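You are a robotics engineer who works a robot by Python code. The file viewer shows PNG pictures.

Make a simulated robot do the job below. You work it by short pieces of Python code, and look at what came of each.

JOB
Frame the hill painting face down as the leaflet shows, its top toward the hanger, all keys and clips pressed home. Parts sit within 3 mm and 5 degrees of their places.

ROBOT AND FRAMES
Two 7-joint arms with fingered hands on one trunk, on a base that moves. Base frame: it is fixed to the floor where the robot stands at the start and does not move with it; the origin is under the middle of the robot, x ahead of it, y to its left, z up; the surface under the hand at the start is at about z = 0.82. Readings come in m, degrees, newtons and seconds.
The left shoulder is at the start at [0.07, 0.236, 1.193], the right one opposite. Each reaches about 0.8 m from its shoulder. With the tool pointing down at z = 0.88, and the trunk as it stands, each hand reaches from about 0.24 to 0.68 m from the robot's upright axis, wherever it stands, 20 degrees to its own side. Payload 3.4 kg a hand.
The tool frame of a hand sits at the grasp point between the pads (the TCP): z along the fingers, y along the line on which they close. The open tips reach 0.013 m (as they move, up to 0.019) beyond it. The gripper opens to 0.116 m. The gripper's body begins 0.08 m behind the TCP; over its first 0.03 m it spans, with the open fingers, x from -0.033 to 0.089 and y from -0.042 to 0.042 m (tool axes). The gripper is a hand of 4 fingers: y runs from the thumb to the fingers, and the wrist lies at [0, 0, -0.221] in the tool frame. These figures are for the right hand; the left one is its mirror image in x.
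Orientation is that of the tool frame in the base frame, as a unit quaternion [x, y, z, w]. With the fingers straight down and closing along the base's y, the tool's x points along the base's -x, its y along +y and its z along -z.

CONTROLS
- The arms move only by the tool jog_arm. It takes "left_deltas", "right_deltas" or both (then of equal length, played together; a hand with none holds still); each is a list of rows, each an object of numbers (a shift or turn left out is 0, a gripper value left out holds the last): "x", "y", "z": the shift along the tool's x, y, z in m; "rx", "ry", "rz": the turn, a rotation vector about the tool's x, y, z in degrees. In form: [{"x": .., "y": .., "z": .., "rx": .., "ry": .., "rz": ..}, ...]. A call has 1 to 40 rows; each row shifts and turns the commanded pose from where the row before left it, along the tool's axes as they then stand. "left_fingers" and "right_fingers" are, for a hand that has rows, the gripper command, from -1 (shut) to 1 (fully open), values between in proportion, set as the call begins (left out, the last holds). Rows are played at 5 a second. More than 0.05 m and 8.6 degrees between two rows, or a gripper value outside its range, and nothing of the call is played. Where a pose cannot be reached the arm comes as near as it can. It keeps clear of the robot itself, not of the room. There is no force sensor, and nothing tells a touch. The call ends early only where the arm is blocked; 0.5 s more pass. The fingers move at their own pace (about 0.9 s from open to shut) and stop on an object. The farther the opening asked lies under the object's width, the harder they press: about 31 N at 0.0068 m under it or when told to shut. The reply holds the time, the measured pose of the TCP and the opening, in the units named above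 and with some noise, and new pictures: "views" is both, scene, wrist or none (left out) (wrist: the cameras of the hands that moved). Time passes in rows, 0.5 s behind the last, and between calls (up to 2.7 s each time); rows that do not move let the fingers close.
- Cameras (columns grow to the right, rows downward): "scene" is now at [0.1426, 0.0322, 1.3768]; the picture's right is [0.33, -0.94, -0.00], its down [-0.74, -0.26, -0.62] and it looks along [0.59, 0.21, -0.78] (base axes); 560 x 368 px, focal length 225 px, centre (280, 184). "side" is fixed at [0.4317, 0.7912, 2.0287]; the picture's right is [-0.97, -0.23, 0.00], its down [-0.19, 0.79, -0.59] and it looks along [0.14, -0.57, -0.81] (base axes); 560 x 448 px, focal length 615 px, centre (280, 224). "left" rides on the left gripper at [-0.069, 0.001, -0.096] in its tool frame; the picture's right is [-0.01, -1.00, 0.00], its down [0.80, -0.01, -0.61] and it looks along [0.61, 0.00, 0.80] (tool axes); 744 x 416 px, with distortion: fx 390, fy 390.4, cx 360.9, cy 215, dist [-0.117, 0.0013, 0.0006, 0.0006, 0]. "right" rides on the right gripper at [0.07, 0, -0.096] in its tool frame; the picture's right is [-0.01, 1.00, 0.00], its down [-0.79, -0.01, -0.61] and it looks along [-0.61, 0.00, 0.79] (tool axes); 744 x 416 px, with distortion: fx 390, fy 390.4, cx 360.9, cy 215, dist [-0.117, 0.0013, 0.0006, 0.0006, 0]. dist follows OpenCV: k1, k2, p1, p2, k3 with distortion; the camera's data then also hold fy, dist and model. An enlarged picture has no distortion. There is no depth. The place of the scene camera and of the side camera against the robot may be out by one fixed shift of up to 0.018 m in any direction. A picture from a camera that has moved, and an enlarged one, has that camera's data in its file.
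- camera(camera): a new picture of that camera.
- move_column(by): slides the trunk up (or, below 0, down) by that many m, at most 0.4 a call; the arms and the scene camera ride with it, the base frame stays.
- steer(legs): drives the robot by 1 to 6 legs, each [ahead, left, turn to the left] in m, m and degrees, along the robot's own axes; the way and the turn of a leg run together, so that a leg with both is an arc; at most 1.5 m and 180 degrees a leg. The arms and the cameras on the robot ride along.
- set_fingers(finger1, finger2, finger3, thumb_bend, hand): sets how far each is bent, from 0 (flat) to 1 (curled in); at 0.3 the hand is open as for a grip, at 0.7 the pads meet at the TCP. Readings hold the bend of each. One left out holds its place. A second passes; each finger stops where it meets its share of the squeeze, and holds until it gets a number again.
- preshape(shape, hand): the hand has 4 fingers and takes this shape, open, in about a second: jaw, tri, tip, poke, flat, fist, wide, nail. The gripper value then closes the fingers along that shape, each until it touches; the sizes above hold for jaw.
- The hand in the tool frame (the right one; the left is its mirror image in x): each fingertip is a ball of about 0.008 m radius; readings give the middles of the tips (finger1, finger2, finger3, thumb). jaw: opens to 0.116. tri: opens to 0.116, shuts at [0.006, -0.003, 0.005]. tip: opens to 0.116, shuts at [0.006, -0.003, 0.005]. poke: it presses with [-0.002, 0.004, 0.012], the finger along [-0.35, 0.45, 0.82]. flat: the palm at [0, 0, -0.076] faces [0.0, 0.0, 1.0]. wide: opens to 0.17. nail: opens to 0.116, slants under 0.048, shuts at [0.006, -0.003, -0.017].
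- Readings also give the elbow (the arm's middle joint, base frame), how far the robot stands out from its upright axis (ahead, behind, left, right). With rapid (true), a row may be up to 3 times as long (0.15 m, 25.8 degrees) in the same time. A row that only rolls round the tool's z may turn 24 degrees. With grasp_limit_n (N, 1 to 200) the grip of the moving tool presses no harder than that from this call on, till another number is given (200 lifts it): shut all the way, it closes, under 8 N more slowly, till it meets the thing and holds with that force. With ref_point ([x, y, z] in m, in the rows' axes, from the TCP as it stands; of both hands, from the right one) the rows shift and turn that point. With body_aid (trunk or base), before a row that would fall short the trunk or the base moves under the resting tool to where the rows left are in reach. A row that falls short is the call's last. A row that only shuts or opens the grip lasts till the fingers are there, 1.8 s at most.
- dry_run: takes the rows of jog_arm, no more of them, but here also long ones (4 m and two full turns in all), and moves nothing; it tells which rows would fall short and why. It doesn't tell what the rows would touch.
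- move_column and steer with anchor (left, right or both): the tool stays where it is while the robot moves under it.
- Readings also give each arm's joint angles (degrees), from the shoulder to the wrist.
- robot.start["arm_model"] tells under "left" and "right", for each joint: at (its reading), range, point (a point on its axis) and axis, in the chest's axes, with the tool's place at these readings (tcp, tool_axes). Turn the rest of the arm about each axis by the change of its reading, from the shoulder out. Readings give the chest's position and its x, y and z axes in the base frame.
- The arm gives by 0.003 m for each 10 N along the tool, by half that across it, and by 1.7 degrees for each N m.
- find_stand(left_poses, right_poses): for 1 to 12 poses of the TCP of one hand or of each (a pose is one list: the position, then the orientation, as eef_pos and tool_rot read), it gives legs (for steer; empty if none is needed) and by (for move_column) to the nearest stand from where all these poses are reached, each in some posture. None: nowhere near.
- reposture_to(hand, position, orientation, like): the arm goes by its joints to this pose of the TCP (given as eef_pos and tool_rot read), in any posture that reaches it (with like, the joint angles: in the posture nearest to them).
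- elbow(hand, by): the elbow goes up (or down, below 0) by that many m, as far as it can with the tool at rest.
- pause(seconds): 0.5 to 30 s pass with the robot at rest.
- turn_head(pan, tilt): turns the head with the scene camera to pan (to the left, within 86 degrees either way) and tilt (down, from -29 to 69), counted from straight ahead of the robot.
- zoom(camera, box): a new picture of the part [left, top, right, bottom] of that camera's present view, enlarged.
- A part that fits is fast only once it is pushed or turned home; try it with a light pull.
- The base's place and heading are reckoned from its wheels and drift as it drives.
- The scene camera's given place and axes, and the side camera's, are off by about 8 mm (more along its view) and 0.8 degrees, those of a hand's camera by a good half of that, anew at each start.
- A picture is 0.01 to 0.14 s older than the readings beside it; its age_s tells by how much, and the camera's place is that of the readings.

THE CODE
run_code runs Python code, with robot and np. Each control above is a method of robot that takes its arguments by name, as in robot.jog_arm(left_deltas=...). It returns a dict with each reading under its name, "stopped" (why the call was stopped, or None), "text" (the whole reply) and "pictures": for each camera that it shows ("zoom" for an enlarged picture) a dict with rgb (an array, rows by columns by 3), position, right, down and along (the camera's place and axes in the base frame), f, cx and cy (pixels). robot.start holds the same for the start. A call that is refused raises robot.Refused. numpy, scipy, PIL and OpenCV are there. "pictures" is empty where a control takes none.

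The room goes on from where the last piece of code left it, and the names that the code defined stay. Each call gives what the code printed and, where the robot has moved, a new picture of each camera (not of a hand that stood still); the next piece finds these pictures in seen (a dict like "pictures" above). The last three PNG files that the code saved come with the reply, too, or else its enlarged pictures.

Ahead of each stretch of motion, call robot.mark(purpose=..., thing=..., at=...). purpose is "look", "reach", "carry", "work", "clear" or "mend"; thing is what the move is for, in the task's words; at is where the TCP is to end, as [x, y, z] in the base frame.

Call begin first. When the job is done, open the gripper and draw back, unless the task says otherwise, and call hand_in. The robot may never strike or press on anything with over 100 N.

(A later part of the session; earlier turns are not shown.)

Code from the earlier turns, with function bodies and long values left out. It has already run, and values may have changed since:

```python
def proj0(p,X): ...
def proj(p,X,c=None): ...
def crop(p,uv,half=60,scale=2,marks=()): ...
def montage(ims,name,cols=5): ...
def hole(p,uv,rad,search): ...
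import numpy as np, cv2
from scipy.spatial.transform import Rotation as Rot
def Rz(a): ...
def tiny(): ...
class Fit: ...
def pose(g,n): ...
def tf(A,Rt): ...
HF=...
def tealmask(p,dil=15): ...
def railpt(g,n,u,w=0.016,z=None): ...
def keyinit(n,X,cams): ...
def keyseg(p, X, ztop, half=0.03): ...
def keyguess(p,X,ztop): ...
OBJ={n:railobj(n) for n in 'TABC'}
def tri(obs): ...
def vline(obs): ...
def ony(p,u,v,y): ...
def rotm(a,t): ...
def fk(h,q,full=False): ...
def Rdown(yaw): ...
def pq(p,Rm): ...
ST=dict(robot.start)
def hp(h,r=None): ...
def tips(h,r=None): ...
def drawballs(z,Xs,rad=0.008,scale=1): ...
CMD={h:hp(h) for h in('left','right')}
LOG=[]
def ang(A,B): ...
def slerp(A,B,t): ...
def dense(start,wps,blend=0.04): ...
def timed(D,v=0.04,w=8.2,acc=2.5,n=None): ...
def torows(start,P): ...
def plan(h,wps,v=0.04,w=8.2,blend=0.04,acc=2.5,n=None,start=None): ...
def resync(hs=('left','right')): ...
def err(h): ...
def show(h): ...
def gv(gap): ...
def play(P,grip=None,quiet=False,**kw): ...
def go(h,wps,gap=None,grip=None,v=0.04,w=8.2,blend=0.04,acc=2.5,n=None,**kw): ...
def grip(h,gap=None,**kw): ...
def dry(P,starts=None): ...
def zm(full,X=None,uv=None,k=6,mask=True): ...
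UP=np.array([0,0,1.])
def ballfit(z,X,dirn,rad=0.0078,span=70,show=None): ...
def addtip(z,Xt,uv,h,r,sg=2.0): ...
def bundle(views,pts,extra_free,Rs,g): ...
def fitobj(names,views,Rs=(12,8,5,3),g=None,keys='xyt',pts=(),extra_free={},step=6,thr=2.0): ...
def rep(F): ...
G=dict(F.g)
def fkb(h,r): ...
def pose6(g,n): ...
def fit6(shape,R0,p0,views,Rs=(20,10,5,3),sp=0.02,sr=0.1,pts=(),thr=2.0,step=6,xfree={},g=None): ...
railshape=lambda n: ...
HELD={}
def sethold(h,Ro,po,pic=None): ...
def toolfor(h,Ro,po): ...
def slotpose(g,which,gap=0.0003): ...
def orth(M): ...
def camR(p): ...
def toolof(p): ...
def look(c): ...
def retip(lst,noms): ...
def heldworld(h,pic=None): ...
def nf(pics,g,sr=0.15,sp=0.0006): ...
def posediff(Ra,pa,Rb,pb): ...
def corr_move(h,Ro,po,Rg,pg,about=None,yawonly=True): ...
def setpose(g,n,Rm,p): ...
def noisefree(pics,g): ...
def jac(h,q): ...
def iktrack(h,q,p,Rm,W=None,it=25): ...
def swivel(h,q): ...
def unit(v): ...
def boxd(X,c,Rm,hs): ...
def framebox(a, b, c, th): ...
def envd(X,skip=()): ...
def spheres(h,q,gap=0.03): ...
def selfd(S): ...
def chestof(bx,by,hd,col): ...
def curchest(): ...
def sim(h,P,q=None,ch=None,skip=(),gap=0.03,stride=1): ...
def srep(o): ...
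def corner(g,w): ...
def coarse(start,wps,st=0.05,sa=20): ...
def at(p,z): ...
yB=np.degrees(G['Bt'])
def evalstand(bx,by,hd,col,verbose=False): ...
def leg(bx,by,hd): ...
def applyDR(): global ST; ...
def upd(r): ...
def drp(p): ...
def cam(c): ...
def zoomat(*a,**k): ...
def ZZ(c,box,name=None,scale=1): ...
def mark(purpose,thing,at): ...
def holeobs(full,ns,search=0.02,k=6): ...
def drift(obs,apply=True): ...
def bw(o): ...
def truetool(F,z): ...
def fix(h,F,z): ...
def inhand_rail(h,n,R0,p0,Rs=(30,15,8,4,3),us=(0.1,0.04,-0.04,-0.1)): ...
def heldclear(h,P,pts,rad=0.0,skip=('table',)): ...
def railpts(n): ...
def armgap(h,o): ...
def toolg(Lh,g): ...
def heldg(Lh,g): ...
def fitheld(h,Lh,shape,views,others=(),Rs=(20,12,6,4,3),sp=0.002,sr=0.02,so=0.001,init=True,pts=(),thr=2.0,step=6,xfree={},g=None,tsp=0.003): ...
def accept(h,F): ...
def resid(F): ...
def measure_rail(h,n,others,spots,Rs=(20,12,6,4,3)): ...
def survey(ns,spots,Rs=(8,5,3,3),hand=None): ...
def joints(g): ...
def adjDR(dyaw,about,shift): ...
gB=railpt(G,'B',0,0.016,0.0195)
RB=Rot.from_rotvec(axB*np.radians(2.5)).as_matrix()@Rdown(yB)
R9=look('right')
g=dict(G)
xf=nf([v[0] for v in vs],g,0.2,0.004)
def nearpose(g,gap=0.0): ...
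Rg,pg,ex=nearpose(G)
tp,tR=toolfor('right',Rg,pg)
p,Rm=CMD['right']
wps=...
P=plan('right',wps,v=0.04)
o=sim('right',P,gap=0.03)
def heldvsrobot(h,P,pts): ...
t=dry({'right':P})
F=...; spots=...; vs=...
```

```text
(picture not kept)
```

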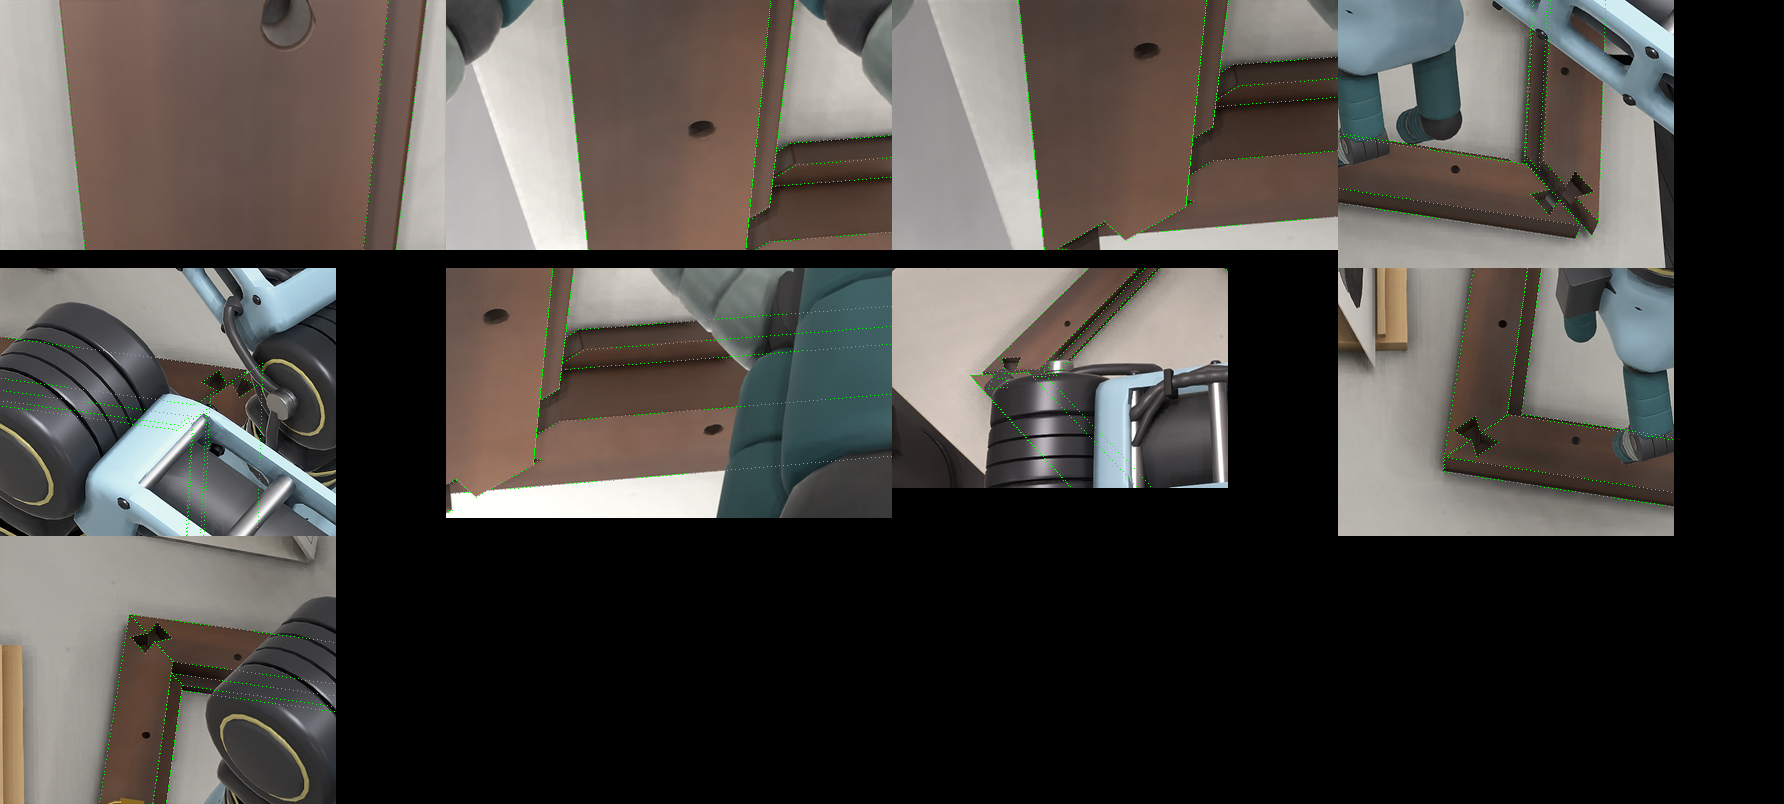

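```python
Ro,po=accept('right',F); Rg,pg,ex=nearpose(F.g,0.002); tp,tR=corr_move('right',Ro,po,Rg,pg+[0,0,0.0006])
go('right',[(tp+[-0.003,0,0.002],tR),(tp,tR)],v=0.006,blend=0.003)
spots=[spots[i] for i in(0,1,2,4,5)]
F,vs=measure_rail('right','B',['A','C','T'],spots,(12,6,4,3)); print(resid(F)); Ro,po=accept('right',F)
print('to go',posediff(Ro,po,*nearpose(F.g)[:2]),nearpose(F.g)[2]); g=dict(F.g); setpose(g,'B',Ro,po); print({k:(v['gap'],v['slip']) for k,v in joints(g).items()})
```

```text
true-cmd [-0.02 -0.42 -1.98] [0.01 0.2  0.12] true-reading [-1.12 -0.68  1.07] [ 0.21 -0.14 -0.07]
right t 64.0 p [0.3136 0.0912 0.8385] err mm [1.9 0.8 0.1] deg [-0.21  0.14  0.03] gap 0.0273 q [54.5, -12.7, -116.4, 83.5, 52.5, -74.8, 133.2] elb [ 0.486 -0.125  1.169] chest [ 0.1731 -0.1107  1.3329]
[('ri', 'H', 37, 0.12), ('ri', 'H', 114, 0.14), ('ri', 'C', 27, 0.6), ('ri', 'H', 153, 0.13), ('ri', 'C', 52, 0.34), ('si', 'H', 104, 0.22), ('si', 'A', 112, 0.11), ('si', 'H', 32, 0.49), ('si', 'C', 59, 0.6), ('ri', 'H', 93, 0.13), ('ri', 'C', 96, 0.47), ('si', 'A', 106, 0.14), ('si', 'T', 118, 0.18), ('si', 'C', 83, 0.28), ('si', 'T', 113, 0.22)]
true-cmd [0.01 1.44 1.81] [-0.07  0.03  0.02] true-reading [-1.88  0.65  1.72] [ 0.14 -0.11 -0.01]
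to go (array([ 2.32, -0.95, -1.83]), array([ 0.14,  1.25, -0.09])) -0.0006919919286638709
{'FL': (np.float64(-0.03), np.float64(0.71)), 'FR': (np.float64(0.27), np.float64(-0.64)), 'NL': (np.float64(0.68), np.float64(-2.79)), 'NR': (np.float64(2.0), np.float64(0.86))}
at 64 s; pictures: scene, right, side, t.png
```

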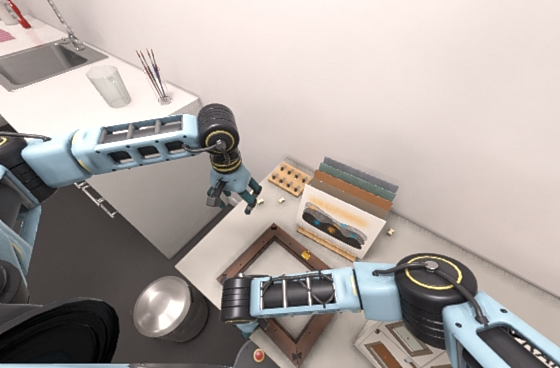

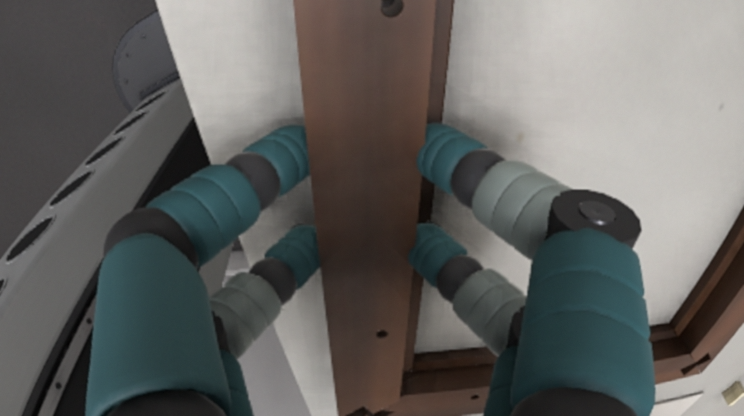

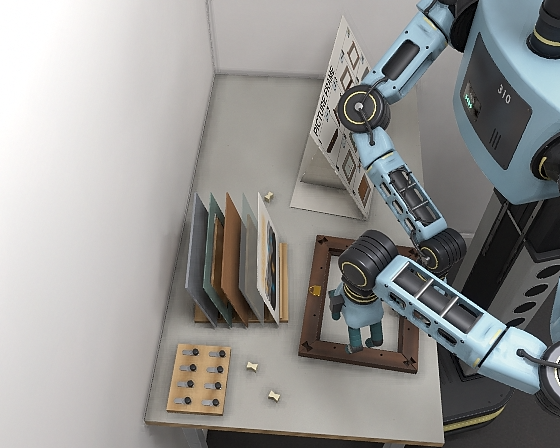

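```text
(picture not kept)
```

```python
Rg,pg,ex=nearpose(F.g,0.0003); tp,tR=corr_move('right',Ro,po,Rg,pg+[0,0,0.0001],yawonly=False)
go('right',[(tp,tR)],v=0.003)
F,vs=measure_rail('right','B',['A','C','T'],spots,(12,6,4,3)); print(resid(F)); Ro,po=accept('right',F)
print('to go',posediff(Ro,po,*nearpose(F.g)[:2]),nearpose(F.g)[2]); g=dict(F.g); setpose(g,'B',Ro,po); print({k:(v['gap'],v['slip']) for k,v in joints(g).items()})
```

```text
right t 65.0 p [0.3137 0.0907 0.8389] err mm [-0.4 -0.1  0.7] deg [-0.39 -0.26 -0.22] gap 0.0273 q [54.4, -11.9, -116.1, 83.5, 52.9, -74.1, 132.7] elb [ 0.488 -0.128  1.172] chest [ 0.1732 -0.1107  1.3329]
[('ri', 'H', 37, 0.15), ('ri', 'H', 114, 0.1), ('ri', 'C', 27, 0.42), ('ri', 'H', 154, 0.09), ('ri', 'C', 53, 0.29), ('si', 'H', 106, 0.33), ('si', 'A', 112, 0.13), ('si', 'H', 27, 1.03), ('si', 'C', 61, 0.64), ('ri', 'H', 93, 0.18), ('ri', 'C', 86, 0.32), ('si', 'A', 106, 0.14), ('si', 'T', 118, 0.15), ('si', 'C', 84, 0.34), ('si', 'T', 113, 0.2)]
true-cmd [-1.01 -0.05  0.35] [-0.22 -0.37 -0.13] true-reading [-0.59  0.05 -0.38] [ 0.17 -0.11  0.09]
to go (array([ 1.22,  0.09, -0.34]), array([0.15, 0.41, 0.09])) -0.0005991973944671214
{'FL': (np.float64(-0.03), np.float64(0.68)), 'FR': (np.float64(0.29), np.float64(-0.67)), 'NL': (np.float64(0.51), np.float64(-0.9)), 'NR': (np.float64(0.79), np.float64(1.24))}
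at 65 s; pictures: scene, side, t.png
```

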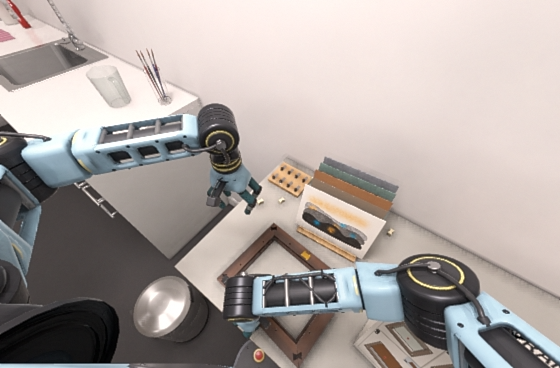

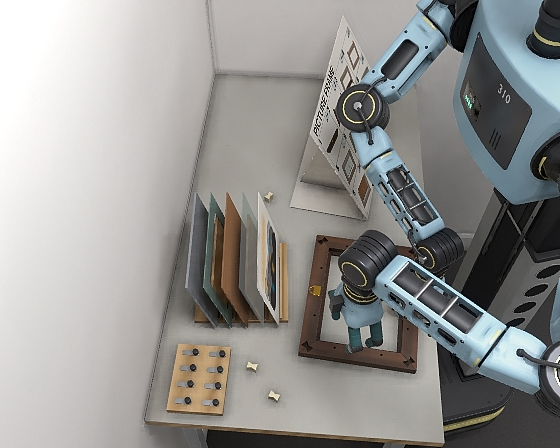

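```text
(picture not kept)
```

```python
Rg,pg,ex=nearpose(F.g,-0.0004); tp,tR=corr_move('right',Ro,po,Rg,pg+[0,0,0.0001],yawonly=True)
go('right',[(tp,tR)],v=0.003)
F,vs=measure_rail('right','B',['A','C','T'],spots,(12,6,4,3)); print(resid(F)); Ro,po=accept('right',F)
print('to go',posediff(Ro,po,*nearpose(F.g)[:2]),nearpose(F.g)[2]); g=dict(F.g); setpose(g,'B',Ro,po); print({k:(v['gap'],v['slip']) for k,v in joints(g).items()})
D=look('side'); montage([crop(z,proj(z,corner(G,w))[0],70,2.5) for w in('FL','FR','NL','NR') for z in[zm(D,corner(G,w))]],'a.png',4)
```

```text
right t 65.7 p [0.3156 0.09   0.8362] err mm [ 0.9 -0.9 -2.1] deg [-0.17  0.27 -0.35] gap 0.0277 q [54.4, -11.6, -116.0, 83.7, 52.9, -74.0, 132.6] elb [ 0.488 -0.126  1.171] chest [ 0.1731 -0.1106  1.333 ]
[('ri', 'H', 37, 0.1), ('ri', 'H', 116, 0.09), ('ri', 'C', 27, 0.79), ('ri', 'H', 154, 0.1), ('ri', 'C', 48, 0.2), ('si', 'H', 109, 0.35), ('si', 'A', 112, 0.09), ('si', 'H', 26, 0.76), ('si', 'C', 58, 0.49), ('ri', 'H', 97, 0.18), ('ri', 'C', 84, 0.32), ('si', 'A', 106, 0.15), ('si', 'T', 118, 0.18), ('si', 'C', 84, 0.34), ('si', 'T', 113, 0.24)]
true-cmd [-0.72 -1.08 -0.1 ] [-0.01  0.12 -0.37] true-reading [-1.6  -0.2   1.98] [ 0.16 -0.15 -0.02]
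to go (array([ 0.47,  0.82, -0.05]), array([0.02, 0.35, 0.09])) 9.288143763980239e-05
{'FL': (np.float64(0.02), np.float64(0.63)), 'FR': (np.float64(0.19), np.float64(-0.5)), 'NL': (np.float64(0.83), np.float64(0.37)), 'NR': (np.float64(-0.01), np.float64(1.06))}
at 66 s; pictures: scene, side, t.png, a.png
```

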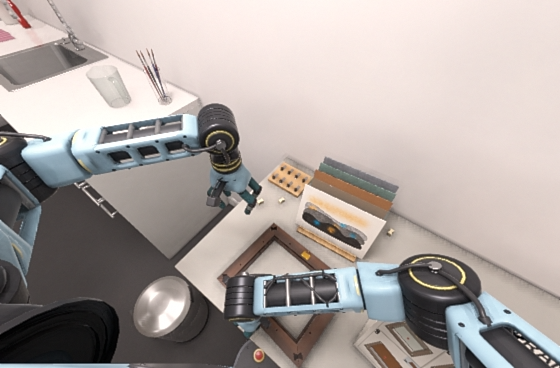

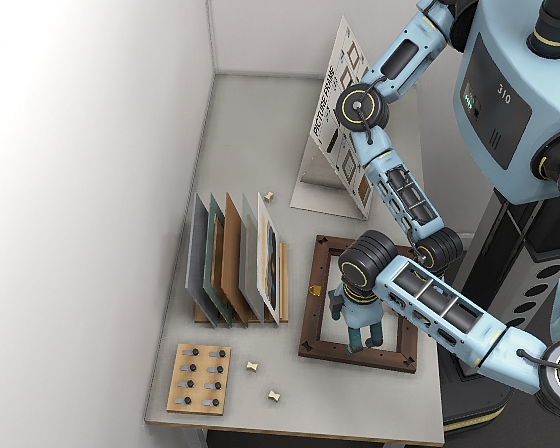

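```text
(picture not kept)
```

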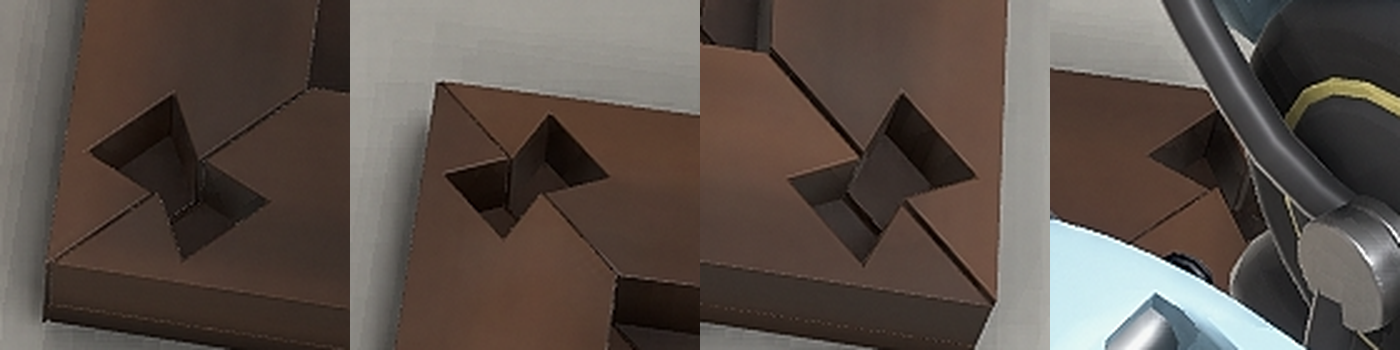

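```python
for n in 'TAC':
    for a in 'xyt': G[n+a]=F.g[n+a]
Rg,pg,ex=nearpose(F.g,-0.0001); tp,tR=corr_move('right',Ro,po,Rg,pg+[0,0,0.0001],yawonly=True)
go('right',[(tp,tR)],v=0.003)
F,vs=measure_rail('right','B',['A','C','T'],spots,(12,6,4,3)); Ro,po=accept('right',F)
print('to go',posediff(Ro,po,*nearpose(F.g)[:2]),nearpose(F.g)[2]); g=dict(F.g); setpose(g,'B',Ro,po); J=joints(g); print({k:(v['gap'],v['slip']) for k,v in J.items()})
```

```text
right t 66.2 p [0.3178 0.0888 0.8364] err mm [ 3.2 -1.8 -1.8] deg [-0.17  0.15  0.42] gap 0.0277 q [54.6, -11.3, -115.9, 83.7, 53.1, -73.8, 131.9] elb [ 0.491 -0.128  1.172] chest [ 0.1728 -0.1107  1.333 ]
true-cmd [ 1.34 -1.09 -1.1 ] [-0.24  0.03  0.22] true-reading [-1.9   0.75  0.74] [-0.07 -0.12 -0.2 ]
to go (array([-0.66,  1.15,  0.91]), array([ 0.22,  0.22, -0.12])) 0.001953114248092025
{'FL': (np.float64(0.03), np.float64(-0.12)), 'FR': (np.float64(0.24), np.float64(0.76)), 'NL': (np.float64(1.31), np.float64(1.72)), 'NR': (np.float64(-0.73), np.float64(-0.47))}
at 66 s; pictures: scene, side, t.png
```

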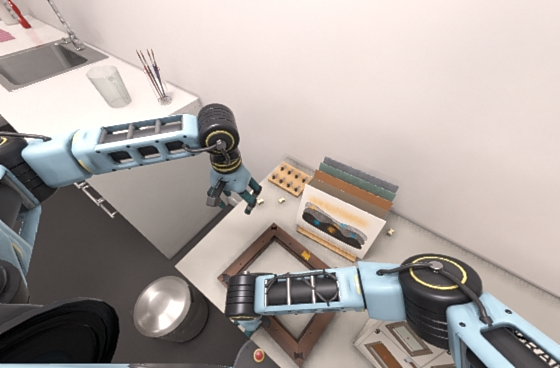

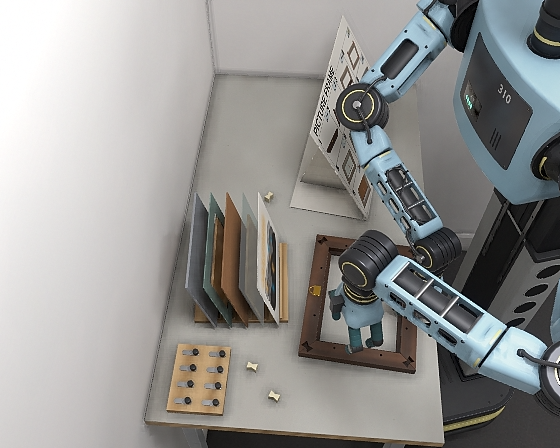

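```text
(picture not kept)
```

```python
for n in 'TAC':
    for a in 'xyt': G[n+a]=F.g[n+a]
d_=G['s']/2**.5
pa=tf(np.array([0.12-d_,d_,0]),pose(G,'A')); RgB=Rz(G['Tt']+np.pi); nn=np.array([np.cos(J['NL']['ax']),np.sin(J['NL']['ax']),0])
pgB=pa+nn*0.0003-RgB@np.array([-0.15+d_,d_,0]); print(posediff(Ro,po,RgB,pgB),posediff(*pose(G,'A'),*slotpose(G,'L',0)),posediff(*pose(G,'C'),*slotpose(G,'R',0)))
mark('mend','long rail without hanger',CMD['right'][0])
tp,tR=corr_move('right',Ro,po,RgB,pgB+[0,0,-0.0003],yawonly=True)
go('right',[(tp,tR)],v=0.003)
F,vs=measure_rail('right','B',['A','C','T'],spots,(12,6,4,3)); Ro,po=accept('right',F)
print('to go',posediff(Ro,po,RgB,pgB),nearpose(F.g)[2]); g=dict(F.g); setpose(g,'B',Ro,po); J=joints(g); print({k:(v['gap'],v['slip']) for k,v in J.items()})
D=look('side'); montage([crop(z,proj(z,corner(G,w))[0],70,2.5) for w in('FL','FR','NL','NR') for z in[zm(D,corner(G,w))]],'a.png',4)
```

```text
(array([-1.08,  1.9 ,  0.91]), array([ 0.22,  0.22, -0.19])) (array([-0.09, -0.56,  0.  ]), array([0.  , 0.  , 0.24])) (array([-0.45,  0.8 ,  0.  ]), array([ 0.  ,  0.  , -0.07]))
right t 67.1 p [0.3168 0.0911 0.8372] err mm [ 2.  -0.3 -0.6] deg [0.15 0.04 0.47] gap 0.0276 q [54.5, -11.8, -115.8, 83.0, 53.2, -73.9, 131.6] elb [ 0.489 -0.126  1.169] chest [ 0.1732 -0.1106  1.3329]
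true-cmd [1.64 0.73 0.19] [ 0.14 -0.01  0.32] true-reading [-0.32  1.04  0.74] [-0.01 -0.05 -0.15]
to go (array([-1.7 , -0.7 ,  0.23]), array([ 0.07,  0.4 , -0.43])) 0.005067953296917116
{'FL': (np.float64(0.25), np.float64(-1.08)), 'FR': (np.float64(0.25), np.float64(1.12)), 'NL': (np.float64(1.14), np.float64(1.1)), 'NR': (np.float64(1.12), np.float64(-3.81))}
at 67 s; pictures: scene, side, t.png, a.png
```

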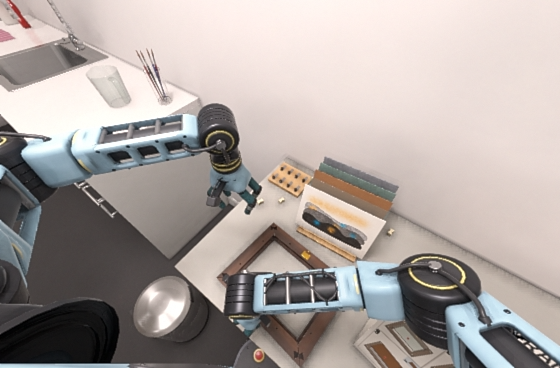

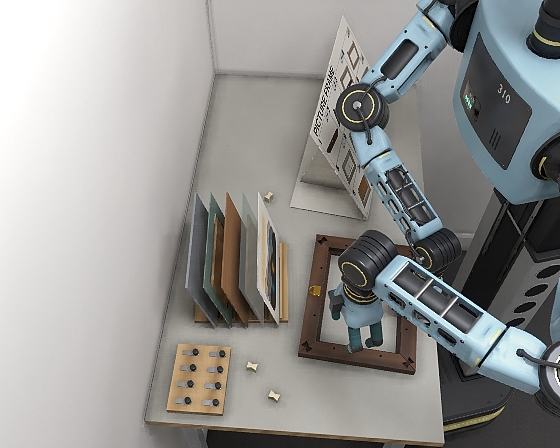

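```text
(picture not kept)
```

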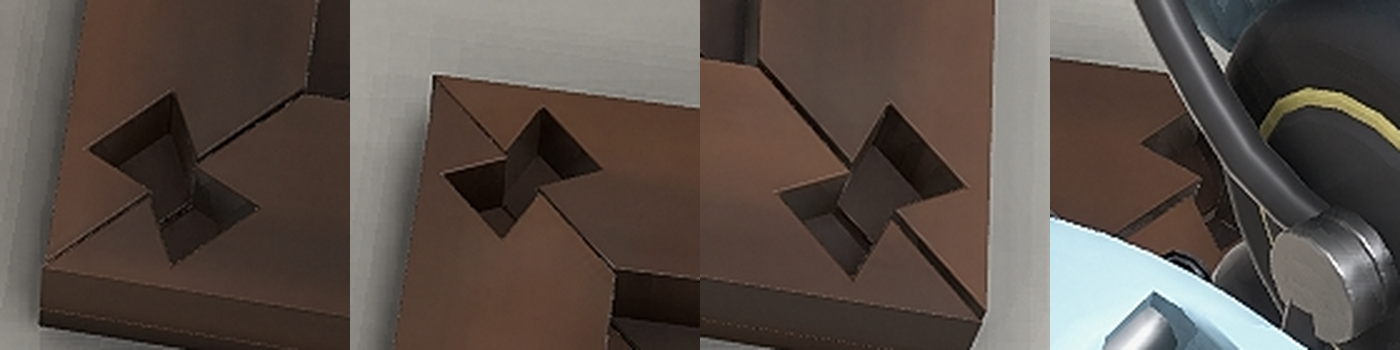

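```python
for n in 'TAC':
    for a in 'xyt': G[n+a]=F.g[n+a]
setpose(G,'B',Ro,po)
rows=[r for r in LOG if r['time_s']>62]
cmd=[None,(5.93,-0.04,-9.56),(2.02,-0.95,-1.73),(1.62,0.09,-0.24),(0.57,0.83,0.05),(-1.08,1.9,0.61)]
e_=[None,(0.01,1.44,1.81),(-1.01,-0.05,0.35),(-0.72,-1.08,-0.1),(1.34,-1.09,-1.1),(1.64,0.73,0.19)]
c,C=curchest()
for i in range(1,len(rows)):
    q0,q1=np.array(rows[i-1]['right_joint angles']),np.array(rows[i]['right_joint angles']); p0,R0,Jm,_=jac('right',q0); p1,R1_=fk('right',q1)
    print('cmd',cmd[i],'true',(np.array(cmd[i])+e_[i]).round(1),'fk',(C@(p1-p0)*1000).round(1),'read',((np.array(rows[i]['right_eef_pos'])-rows[i-1]['right_eef_pos'])*1000).round(1),'dq',(q1-q0).round(1))
print('mm per 0.1deg\n',(C@Jm[:3]*np.radians(0.1)*1000).round(2)); print('null',np.linalg.svd(Jm)[2][-1].round(2))
print('min-norm dq for last',np.degrees(np.linalg.pinv(Jm)@np.r_[C.T@np.array(cmd[5])/1000,0,0,np.radians(-0.19)]).round(2))
print([r['right_joint angles'] for r in LOG[:13]]); print([ (r['time_s'],r['left_joint angles']) for r in LOG[13:]][::3]); tiny()
```

```text
cmd (5.93, -0.04, -9.56) true [ 5.9  1.4 -7.8] fk [ 5.8  1.  -7.9] read [ 6.7 -0.1 -8.4] dq [-0.5  0.3 -0.3 -1.6 -0.2  1.2 -1.3]
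cmd (2.02, -0.95, -1.73) true [ 1.  -1.  -1.4] fk [ 2.1 -1.2 -2. ] read [ 0.1 -0.5  0.4] dq [-0.1  0.8  0.3  0.   0.4  0.7 -0.5]
cmd (1.62, 0.09, -0.24) true [ 0.9 -1.  -0.3] fk [ 0.7 -0.6 -0.1] read [ 1.9 -0.7 -2.7] dq [ 0.   0.3  0.1  0.2  0.   0.1 -0.1]
cmd (0.57, 0.83, 0.05) true [ 1.9 -0.3 -1. ] fk [ 2.7  0.1 -0.2] read [ 2.2 -1.2  0.2] dq [ 0.2  0.3  0.1  0.   0.2  0.2 -0.7]
cmd (-1.08, 1.9, 0.61) true [0.6 2.6 0.8] fk [-0.2  2.5  0.2] read [-1.   2.3  0.8] dq [-0.1 -0.5  0.1 -0.7  0.1 -0.1 -0.3]
mm per 0.1deg
 [[ 0.77  0.77 -0.09 -0.63 -0.26 -0.28  0.  ]
 [ 0.39 -0.41  0.56 -0.12 -0.27  0.27  0.  ]
 [ 0.26 -0.35  0.44  0.26 -0.02 -0.01  0.  ]]
null [ 0.49 -0.23 -0.45 -0.    0.51  0.39  0.3 ]
min-norm dq for last [-0.1  -0.39  0.14 -0.44  0.11 -0.12  0.05]
[[102.4, 20.3, -67.8, 93.8, 104.7, -115.1, -11.0], [102.3, 20.3, -67.9, 93.6, 104.5, -115.1, -11.2], [102.3, 20.3, -67.9, 93.5, 104.5, -115.1, -11.3], [102.4, 20.3, -67.8, 93.8, 104.7, -115.2, -11.0], [102.4, 20.4, -67.8, 93.9, 104.7, -115.1, -10.9], [102.4, 20.4, -67.8, 93.9, 104.7, -115.1, -10.9], [102.4, 20.4, -67.8, 93.9, 104.7, -115.1, -10.9], [102.5, 20.3, -67.7, 93.8, 104.8, -115.2, -10.9], [102.5, 20.3, -67.7, 93.8, 104.8, -115.2, -10.9], [102.5, 20.3, -67.7, 93.8, 104.8, -115.2, -10.9], [102.5, 20.3, -67.7, 93.8, 104.8, -115.2, -10.9], [102.5, 20.3, -67.7, 93.8, 104.8, -115.2, -10.9], [102.6, 20.4, -67.8, 93.8, 104.8, -115.1, -11.0]]
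[(29.3, [60.7, 62.2, -70.5, 120.1, -105.2, 90.3, 149.7]), (37.2, [60.6, 62.1, -70.6, 119.9, -105.3, 90.2, 149.6]), (45.2, [60.8, 62.1, -70.5, 120.0, -105.1, 90.4, 149.6]), (48.5, [60.8, 62.1, -70.5, 120.0, -105.1, 90.4, 149.6]), (56.0, [60.8, 62.2, -70.5, 120.1, -105.1, 90.4, 149.7]), (65.0, [60.8, 62.0, -70.6, 119.9, -105.2, 90.4, 149.7]), (67.1, [60.8, 62.0, -70.6, 119.9, -105.2, 90.4, 149.7])]
at 67 s; pictures: t.png
```

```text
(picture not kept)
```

```python
rot=[None,(0,0,0.04),(0.14,1.25,-0.09),(0,0,0.09),(0,0,0.09),(0,0,-0.19)]
acc=np.zeros(7)
for i in range(1,len(rows)):
    q0,q1=np.array(rows[i-1]['right_joint angles']),np.array(rows[i]['right_joint angles']); p0,R0,Jm,_=jac('right',(q0+q1)/2)
    dq=np.degrees(np.linalg.pinv(Jm)@np.r_[C.T@np.array(cmd[i])/1000,C.T@np.radians(rot[i])]); nv=np.linalg.svd(Jm)[2][-1]; nv*=np.sign(nv[0]); r_=(q1-q0)-dq; acc+=r_-nv*(r_@nv)
    print('want',dq.round(2),'miss',(r_-nv*(r_@nv)).round(2),'null',round(r_@nv,2),'cum',acc.round(2),rows[i]['time_s'])
tiny()
```

```text
want [-0.53  0.36 -0.61 -1.61 -0.31  1.48 -1.09] miss [ 0.14 -0.12  0.21  0.01  0.22 -0.19 -0.14] null -0.22 cum [ 0.14 -0.12  0.21  0.01  0.22 -0.19 -0.14] 64.0
want [ 0.04  1.14  0.39  0.34  0.47  1.18 -0.89] miss [-0.11 -0.36 -0.11 -0.34 -0.05 -0.46  0.4 ] null -0.05 cum [ 0.02 -0.47  0.1  -0.33  0.17 -0.65  0.27] 65.0
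want [ 0.11  0.16  0.03 -0.02  0.07  0.12 -0.27] miss [-0.05  0.12  0.02  0.22 -0.01  0.02  0.2 ] null -0.11 cum [-0.03 -0.36  0.12 -0.11  0.16 -0.63  0.47] 65.7
want [ 0.04 -0.07  0.06 -0.19  0.1   0.05 -0.25] miss [ 0.19  0.35  0.02  0.19  0.13  0.17 -0.44] null -0.05 cum [ 0.16 -0.    0.14  0.08  0.29 -0.46  0.03] 66.2
want [-0.1  -0.39  0.14 -0.44  0.11 -0.12  0.05] miss [ 0.03 -0.12 -0.07 -0.26  0.02  0.04 -0.33] null -0.06 cum [ 0.19 -0.13  0.08 -0.18  0.31 -0.42 -0.3 ] 67.1
at 67 s; pictures: t.png
```

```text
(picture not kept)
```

```python
def slotpose(g,which,gap=0.0003):
    RT,pT=pose(g,'T'); k={'L':1,'R':-1,'N':2}[which]; e=gap*.707
    off={'L':[0.15+e,0.12+e,0],'R':[-0.15-e,0.12+e,0],'N':[0,0.24+2*e,0]}[which]
    return RT@Rz(k*np.pi/2),pT+RT@np.array(off)
for n,w in(('A','L'),('C','R'),('B','N')): print(n,posediff(*pose(G,n),*slotpose(G,w,0.0008)))
STEP=[]
def micro(h,tp,tR,n=5):
    p,Rm=CMD[h]; q0=np.array(ST[h+'_joint angles']); z0=ST['chest position'][2]
    P=[(p+(tp-p)*t,slerp(Rm,tR,t)) for t in np.linspace(0,1,n+1)[1:]]; play({h:P},quiet=True)
    c,C=curchest(); _,_,Jm,_=jac(h,q0); dq=np.degrees(np.linalg.pinv(Jm)@np.r_[C.T@(tp-p),C.T@Rot.from_matrix(tR@Rm.T).as_rotvec()])
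    print('step',((tp-p)*1000).round(2),'want',dq.round(2),'got',(np.array(ST[h+'_joint angles'])-q0).round(1),'trunk',round((ST['chest position'][2]-z0)*1000,1))
RgB,pgB=slotpose(G,'N',0.0008); tp,tR=corr_move('right',Ro,po,RgB,pgB+[0,0,0.0002]); micro('right',tp,tR,6)
F,vs=measure_rail('right','B',['A','C','T'],spots,(12,6,4,3)); Ro,po=accept('right',F)
print('to go',posediff(Ro,po,*slotpose(F.g,'N',0.0008)))
```

```text
A (array([-1.21, -1.54,  0.  ]), array([0.  , 0.  , 0.59]))
C (array([-1.33,  0.81,  0.  ]), array([ 0.  ,  0.  , -0.28]))
B (array([-2.55, -1.6 ,  0.  ]), array([ 0.  ,  0.  , -0.41]))
step [-2.53 -1.71  0.43] want [-0.15  0.01 -0.09  0.46 -0.24 -0.27  0.88] got [-0.4  0.1  0.1  0.3 -0.3  0.   0.6] trunk 0.1
true-cmd [-0.97  0.97 -1.  ] [0.06 0.33 0.09] true-reading [1.08 0.54 0.36] [ 0.06 -0.21 -0.07]
to go (array([ 1.07, -0.94,  0.65]), array([ 0.19, -0.04, -0.12]))
at 69 s; pictures: scene, right, side, t.png
```

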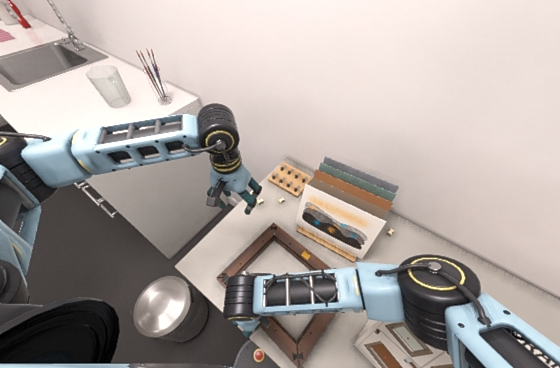

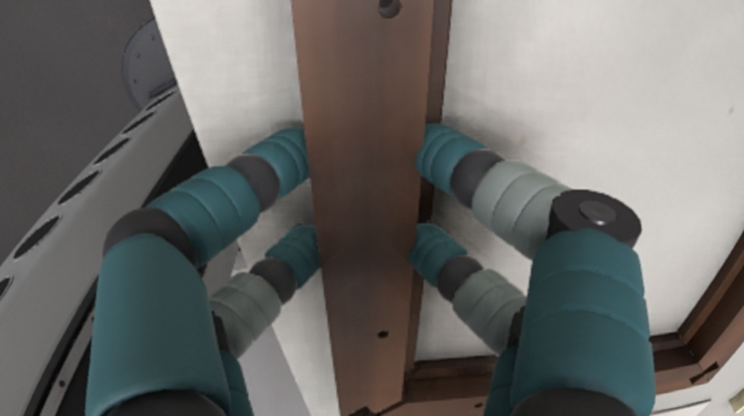

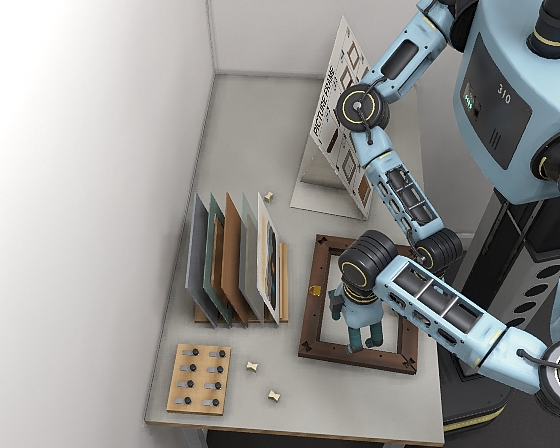

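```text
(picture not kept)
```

```python
RgB,pgB=slotpose(G,'N',0.0008); tp,tR=corr_move('right',Ro,po,RgB,pgB+[-0.0001,0,0.0]); micro('right',tp,tR,2)
F,vs=measure_rail('right','B',['A','C','T'],spots,(12,6,4,3)); Ro,po=accept('right',F)
print('to go',posediff(Ro,po,*slotpose(F.g,'N',0.0008)))
for n,w in(('A','L'),('C','R')): print(n,posediff(*pose(F.g,n),*slotpose(F.g,w,0.0008)))
```

```text
step [ 0.98 -0.98  0.65] want [ 0.15  0.29  0.05  0.41 -0.01 -0.08  0.18] got [ 0.1  0.2  0.   0.9 -0.5 -0.4  1.2] trunk -0.1
true-cmd [-1.17  2.16  4.62] [ 0.47 -0.29 -0.48] true-reading [-0.92  2.51  3.13] [ 0.17 -0.03 -0.04]
to go (array([ 1.2 , -2.43, -4.42]), array([-0.43,  0.4 ,  0.51]))
A (array([-1.27, -1.6 ,  0.  ]), array([0.  , 0.  , 0.62]))
C (array([-1.35,  0.81,  0.  ]), array([ 0.  ,  0.  , -0.27]))
at 69 s; pictures: scene, side, t.png
```

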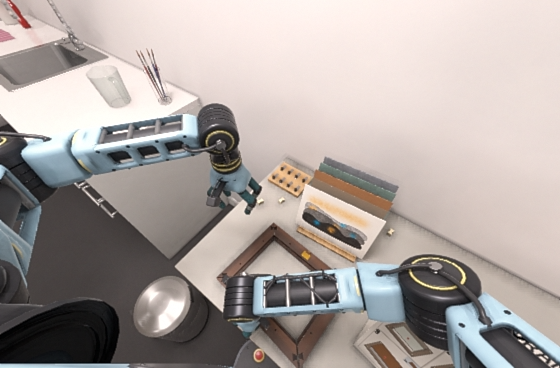

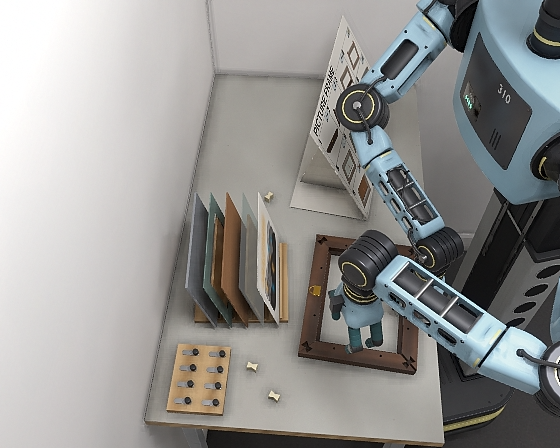

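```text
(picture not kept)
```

```python
Lh=F.Lh; print(resid(F)); best=[]
Hsave=HELD['right']
for d0 in([0,0,0],[0,-0.002,-0.003],[0.001,-0.001,-0.0015]):
    g=dict(G); nf([Lh],g); k=Lh['pid']; base=hp('right')[0]-Lh['tcp']
    for i in range(3): g[f'n{k}_{i+3}']=base[i]+d0[i]+[-0.001,0.0025,0.003][i]
    F2=fitheld('right',Lh,railshape('B'),vs,['A','C','T'],(6,4,3),init=False,g=g); Ro,po=heldg(Lh,F2.g)
    print(round(float((F2.res(F2.x)**2).sum()),1),posediff(Ro,po,*slotpose(F2.g,'N',0.0008)),[x[3] for x in resid(F2)])
montage([F.draw(p,ns,0.8) for p,ns in [vs[2],vs[3]]]+[F2.draw(p,ns,0.8) for p,ns in [vs[2],vs[3]]],'a.png',2)
```

```text
[('ri', 'H', 37, 0.14), ('ri', 'H', 115, 0.13), ('ri', 'C', 9, 0.57), ('ri', 'H', 154, 0.1), ('ri', 'C', 18, 2.2), ('si', 'H', 117, 0.3), ('si', 'A', 115, 0.13), ('si', 'H', 33, 0.76), ('si', 'C', 62, 0.67), ('ri', 'H', 92, 0.14), ('ri', 'C', 32, 1.67), ('si', 'A', 108, 0.12), ('si', 'T', 116, 0.24), ('si', 'C', 90, 0.26), ('si', 'T', 113, 0.29)]
48.8 (array([ 1.14, -2.94, -5.11]), array([-0.54,  0.31,  0.51])) [0.13, 0.11, 0.76, 0.11, 1.76, 0.29, 0.14, 0.65, 0.58, 0.16, 1.11, 0.12, 0.24, 0.25, 0.29]
52.7 (array([ 1.44, -0.74, -1.27]), array([-0.31,  0.43,  0.45])) [0.15, 0.14, 0.51, 0.09, 0.34, 0.31, 0.14, 0.63, 0.69, 0.14, 0.39, 0.12, 0.24, 0.27, 0.29]
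52.8 (array([ 0.88, -2.2 , -3.91]), array([-0.42,  0.57,  0.33])) [0.15, 0.13, 1.41, 0.09, 0.91, 0.28, 0.14, 1.61, 0.64, 0.15, 1.14, 0.12, 0.24, 0.29, 0.29]
at 69 s; pictures: a.png
```

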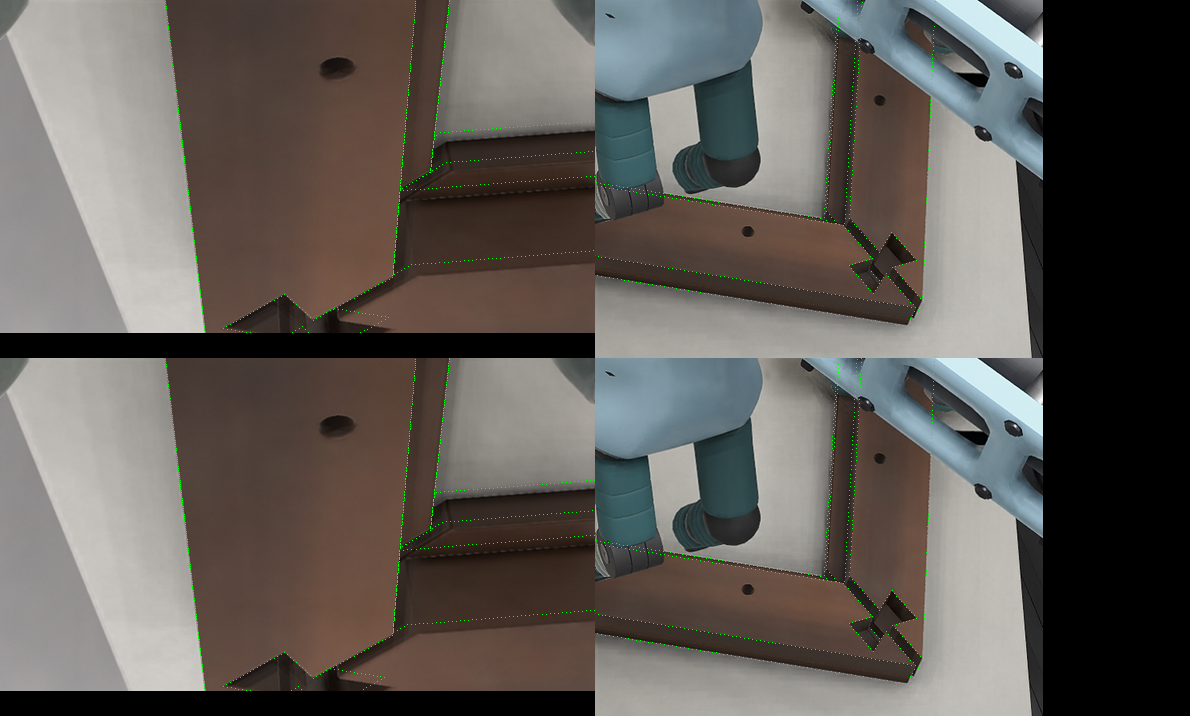

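```python
def score(F,R=3):
    F.match(R); r=0;n=0; g=F.g; E={k:F.objs[k][0](g) for k in {m[1] for m in F.M}}
    for p,k,I,t,uv,nr,w in F.M:
        X=E[k][I,0]*(1-t[:,None])+E[k][I,1]*t[:,None]; d=((proj0(F.pic(p,g),X)-uv)*nr).sum(1); r+=(w*np.exp(-0.5*(d/0.8)**2)).sum()
    return r
g=dict(G); nf([Lh],g); base=hp('right')[0]-Lh['tcp']
for i in range(3): g[f'n{Lh["pid"]}_{i+3}']=base[i]+[-0.001,0.0005,0.0][i]
F2=fitheld('right',Lh,railshape('B'),vs,['A','C','T'],(6,4,3),init=False,g=g); print(score(F),score(F2)); Ro,po=accept('right',F2); print(posediff(Ro,po,*slotpose(F2.g,'N',0.0008)))
q0=np.array(ST['right_joint angles']); A_=look('side'); za=zm(A_,corner(G,'NL'))
upd(robot.pause(seconds=1.5)); print(np.array(ST['right_joint angles'])-q0,ST['time_s'])
zb=zm(look('side'),corner(G,'NL')); Lb=look('right')
def shift(a,b,sl): return np.round(cv2.phaseCorrelate(a['rgb'].mean(2).astype(np.float32)[sl]*1,b['rgb'].mean(2).astype(np.float32)[sl]*1,cv2.createHanningWindow(a['rgb'][sl].shape[1::-1],cv2.CV_32F))[0],2)
print('hand cam shift px',shift(Lh,Lb,(slice(300,416),slice(660,744))),shift(Lh,Lb,(slice(0,120),slice(100,280))))
u,v=proj(za,HF['B2'](F2.g|dict(Bx=po[0],By=po[1],Bt=np.arctan2(Ro[1,0],Ro[0,0]))))[0]; print(hole(za,(u,v),6.5,15)[0],hole(zb,(u,v),6.5,15)[0])
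```

```text
1001.1202860521244 1139.9031532625186
true-cmd [-0.25 -1.66 -3.14] [-0.1  -0.01  0.06] true-reading [-1.17  0.85 -0.01] [ 0.06 -0.04  0.02]
(array([ 1.44, -0.74, -1.27]), array([-0.31,  0.43,  0.45]))
[ 0.1  0.1  0.   0.1  0.   0.  -0.1] 70.8
hand cam shift px [-0.41 -1.06] [-0.49 -0.35]
[277.146   27.2233] [276.0065  25.0821]
at 71 s; pictures: scene, side, t.png
```

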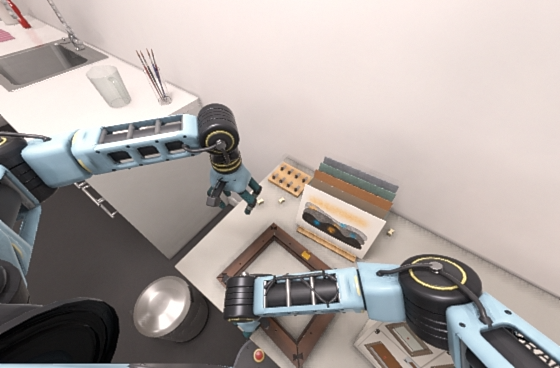

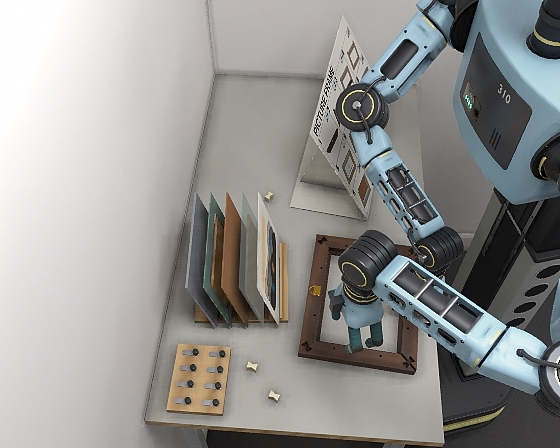

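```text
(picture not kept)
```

```python
def fitheld2(h,Lh,shape,views,others=(),Rs=(12,6,4,3),starts=None,**kw):
    """start from the commanded pose and from the reading; keep the better"""
    best=None; rv=lambda A,B:Rot.from_matrix(A@B.T).as_rotvec()
    for p,Rm in starts or [CMD[h],hp(h)]:
        g=dict(G); nf([Lh],g); d=np.r_[rv(Rm,Lh['Rt'])*0.5,p-Lh['tcp']]; F0=None
        F=fitheld(h,Lh,shape,views,others,Rs,init=d,g=g,**kw); F.sc=score(F)
        if best is None or F.sc>best.sc: best=F
    return best
src=open('lib4.py').read()
src=src.replace("""    if init:
        d=(hp(h)[0]-Lh['tcp'])*0.5
        for i in range(3): g[f'n{k}_{i+3}']=d[i]
""","""    if init is True: init=np.r_[0,0,0,(hp(h)[0]-Lh['tcp'])*0.5]
    pri={f'n{k}_{i}':v for i,v in enumerate(np.r_[0,0,0,(hp(h)[0]-Lh['tcp'])*0.5])}
    if init is not False:
        for i in range(6): g[f'n{k}_{i}']=init[i]
""").replace("F=Fit(g,fr,ob,views,pts);","F=Fit(g,fr,ob,views,pts,prior=pri);").replace("return fitheld(h,Lh,railshape(n),views,others,Rs),views","return fitheld2(h,Lh,railshape(n),views,others,Rs),views")
open('lib4.py','w').write(src); exec(src)
def micro(h,tp,tR,n=2,settle=5,**kw):
    p,Rm=CMD[h]; P=[(p+(tp-p)*t,slerp(Rm,tR,t)) for t in np.linspace(0,1,n+1)[1:]]; play({h:P+[P[-1]]*settle},quiet=True,**kw); print('step',((tp-p)*1000).round(2),round(ang(Rm,tR),2))
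F,vs=measure_rail('right','B',['A','C','T'],spots,(12,6,4,3)); Ro,po=accept('right',F); print('to go',posediff(Ro,po,*slotpose(F.g,'N',0.0008)))
RgB,pgB=slotpose(F.g,'N',0.0008); tp,tR=corr_move('right',Ro,po,RgB,pgB+[-0.0001,0,0.0002]); micro('right',tp,tR,2)
F,vs=measure_rail('right','B',['A','C','T'],spots,(12,6,4,3)); Ro,po=accept('right',F); print('to go',posediff(Ro,po,*slotpose(F.g,'N',0.0008)))
```

```text
true-cmd [ 0.48 -0.6   0.35] [-0.05 -0.01  0.  ] true-reading [-1.2   0.55  0.14] [ 0.02 -0.05  0.02]
to go (array([ 0.96, -0.11, -1.6 ]), array([-0.25,  0.44,  0.45]))
step [ 0.84  0.01 -1.4 ] 0.45
true-cmd [0.69 0.42 0.04] [-0.06  0.04  0.06] true-reading [ 0.13  0.38 -0.32] [ 0.14 -0.16 -0.03]
to go (array([-0.53, -0.73, -0.27]), array([-0.13,  0.38,  0.33]))
at 72 s; pictures: scene, side, t.png
```

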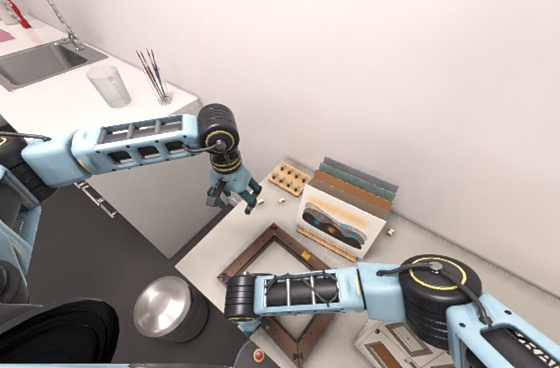

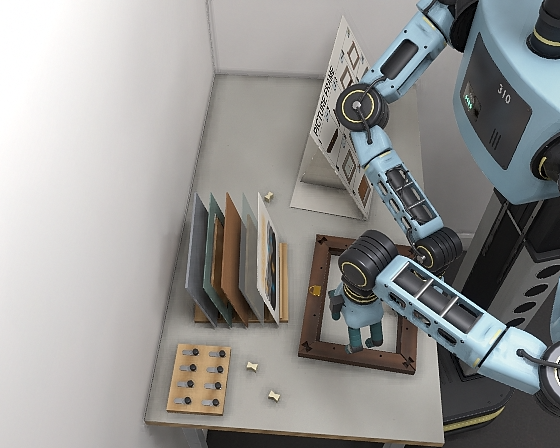

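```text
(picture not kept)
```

```python
print([round((F.g[n+a]-G[n+a])*(1000 if a!='t' else 57.3),2) for n in 'TAC' for a in 'xyt'])
for n in 'TAC':
    for a in 'xyt': G[n+a]=F.g[n+a]
RgB,pgB=slotpose(G,'N',0.0008); tp,tR=corr_move('right',Ro,po,RgB,pgB+[0,0,0.0002]); micro('right',tp,tR,2)
F,vs=measure_rail('right','B',['A','C','T'],spots,(8,6,4,3)); Ro,po=accept('right',F); print('to go',posediff(Ro,po,*slotpose(F.g,'N',0.0008)))
print([round((F.g[n+a]-G[n+a])*(1000 if a!='t' else 57.3),2) for n in 'TAC' for a in 'xyt'])
```

```text
[-0.0, -0.0, 0.0, 0.11, 0.05, -0.03, 0.02, 0.02, -0.01]
step [-0.54 -0.65 -0.07] 0.33
true-cmd [ 0.11 -0.97 -0.29] [-0.11  0.07  0.15] true-reading [-0.91  0.56  0.71] [-0.11 -0.1  -0.04]
to go (array([-0.12,  1.04,  0.1 ]), array([-0.01,  0.38, -0.16]))
[0.0, 0.0, -0.0, -0.04, 0.0, -0.0, -0.06, -0.04, 0.01]
at 74 s; pictures: scene, side, t.png
```

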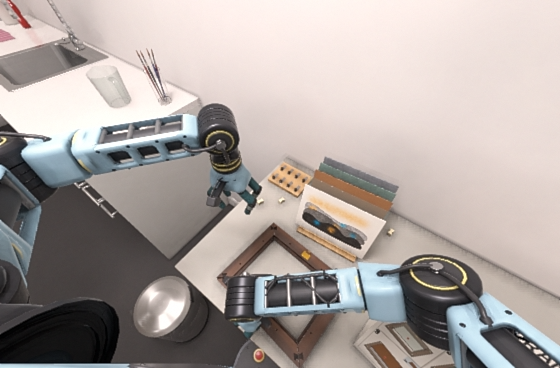

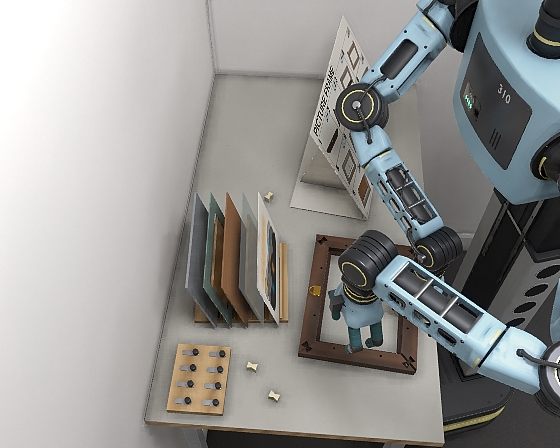

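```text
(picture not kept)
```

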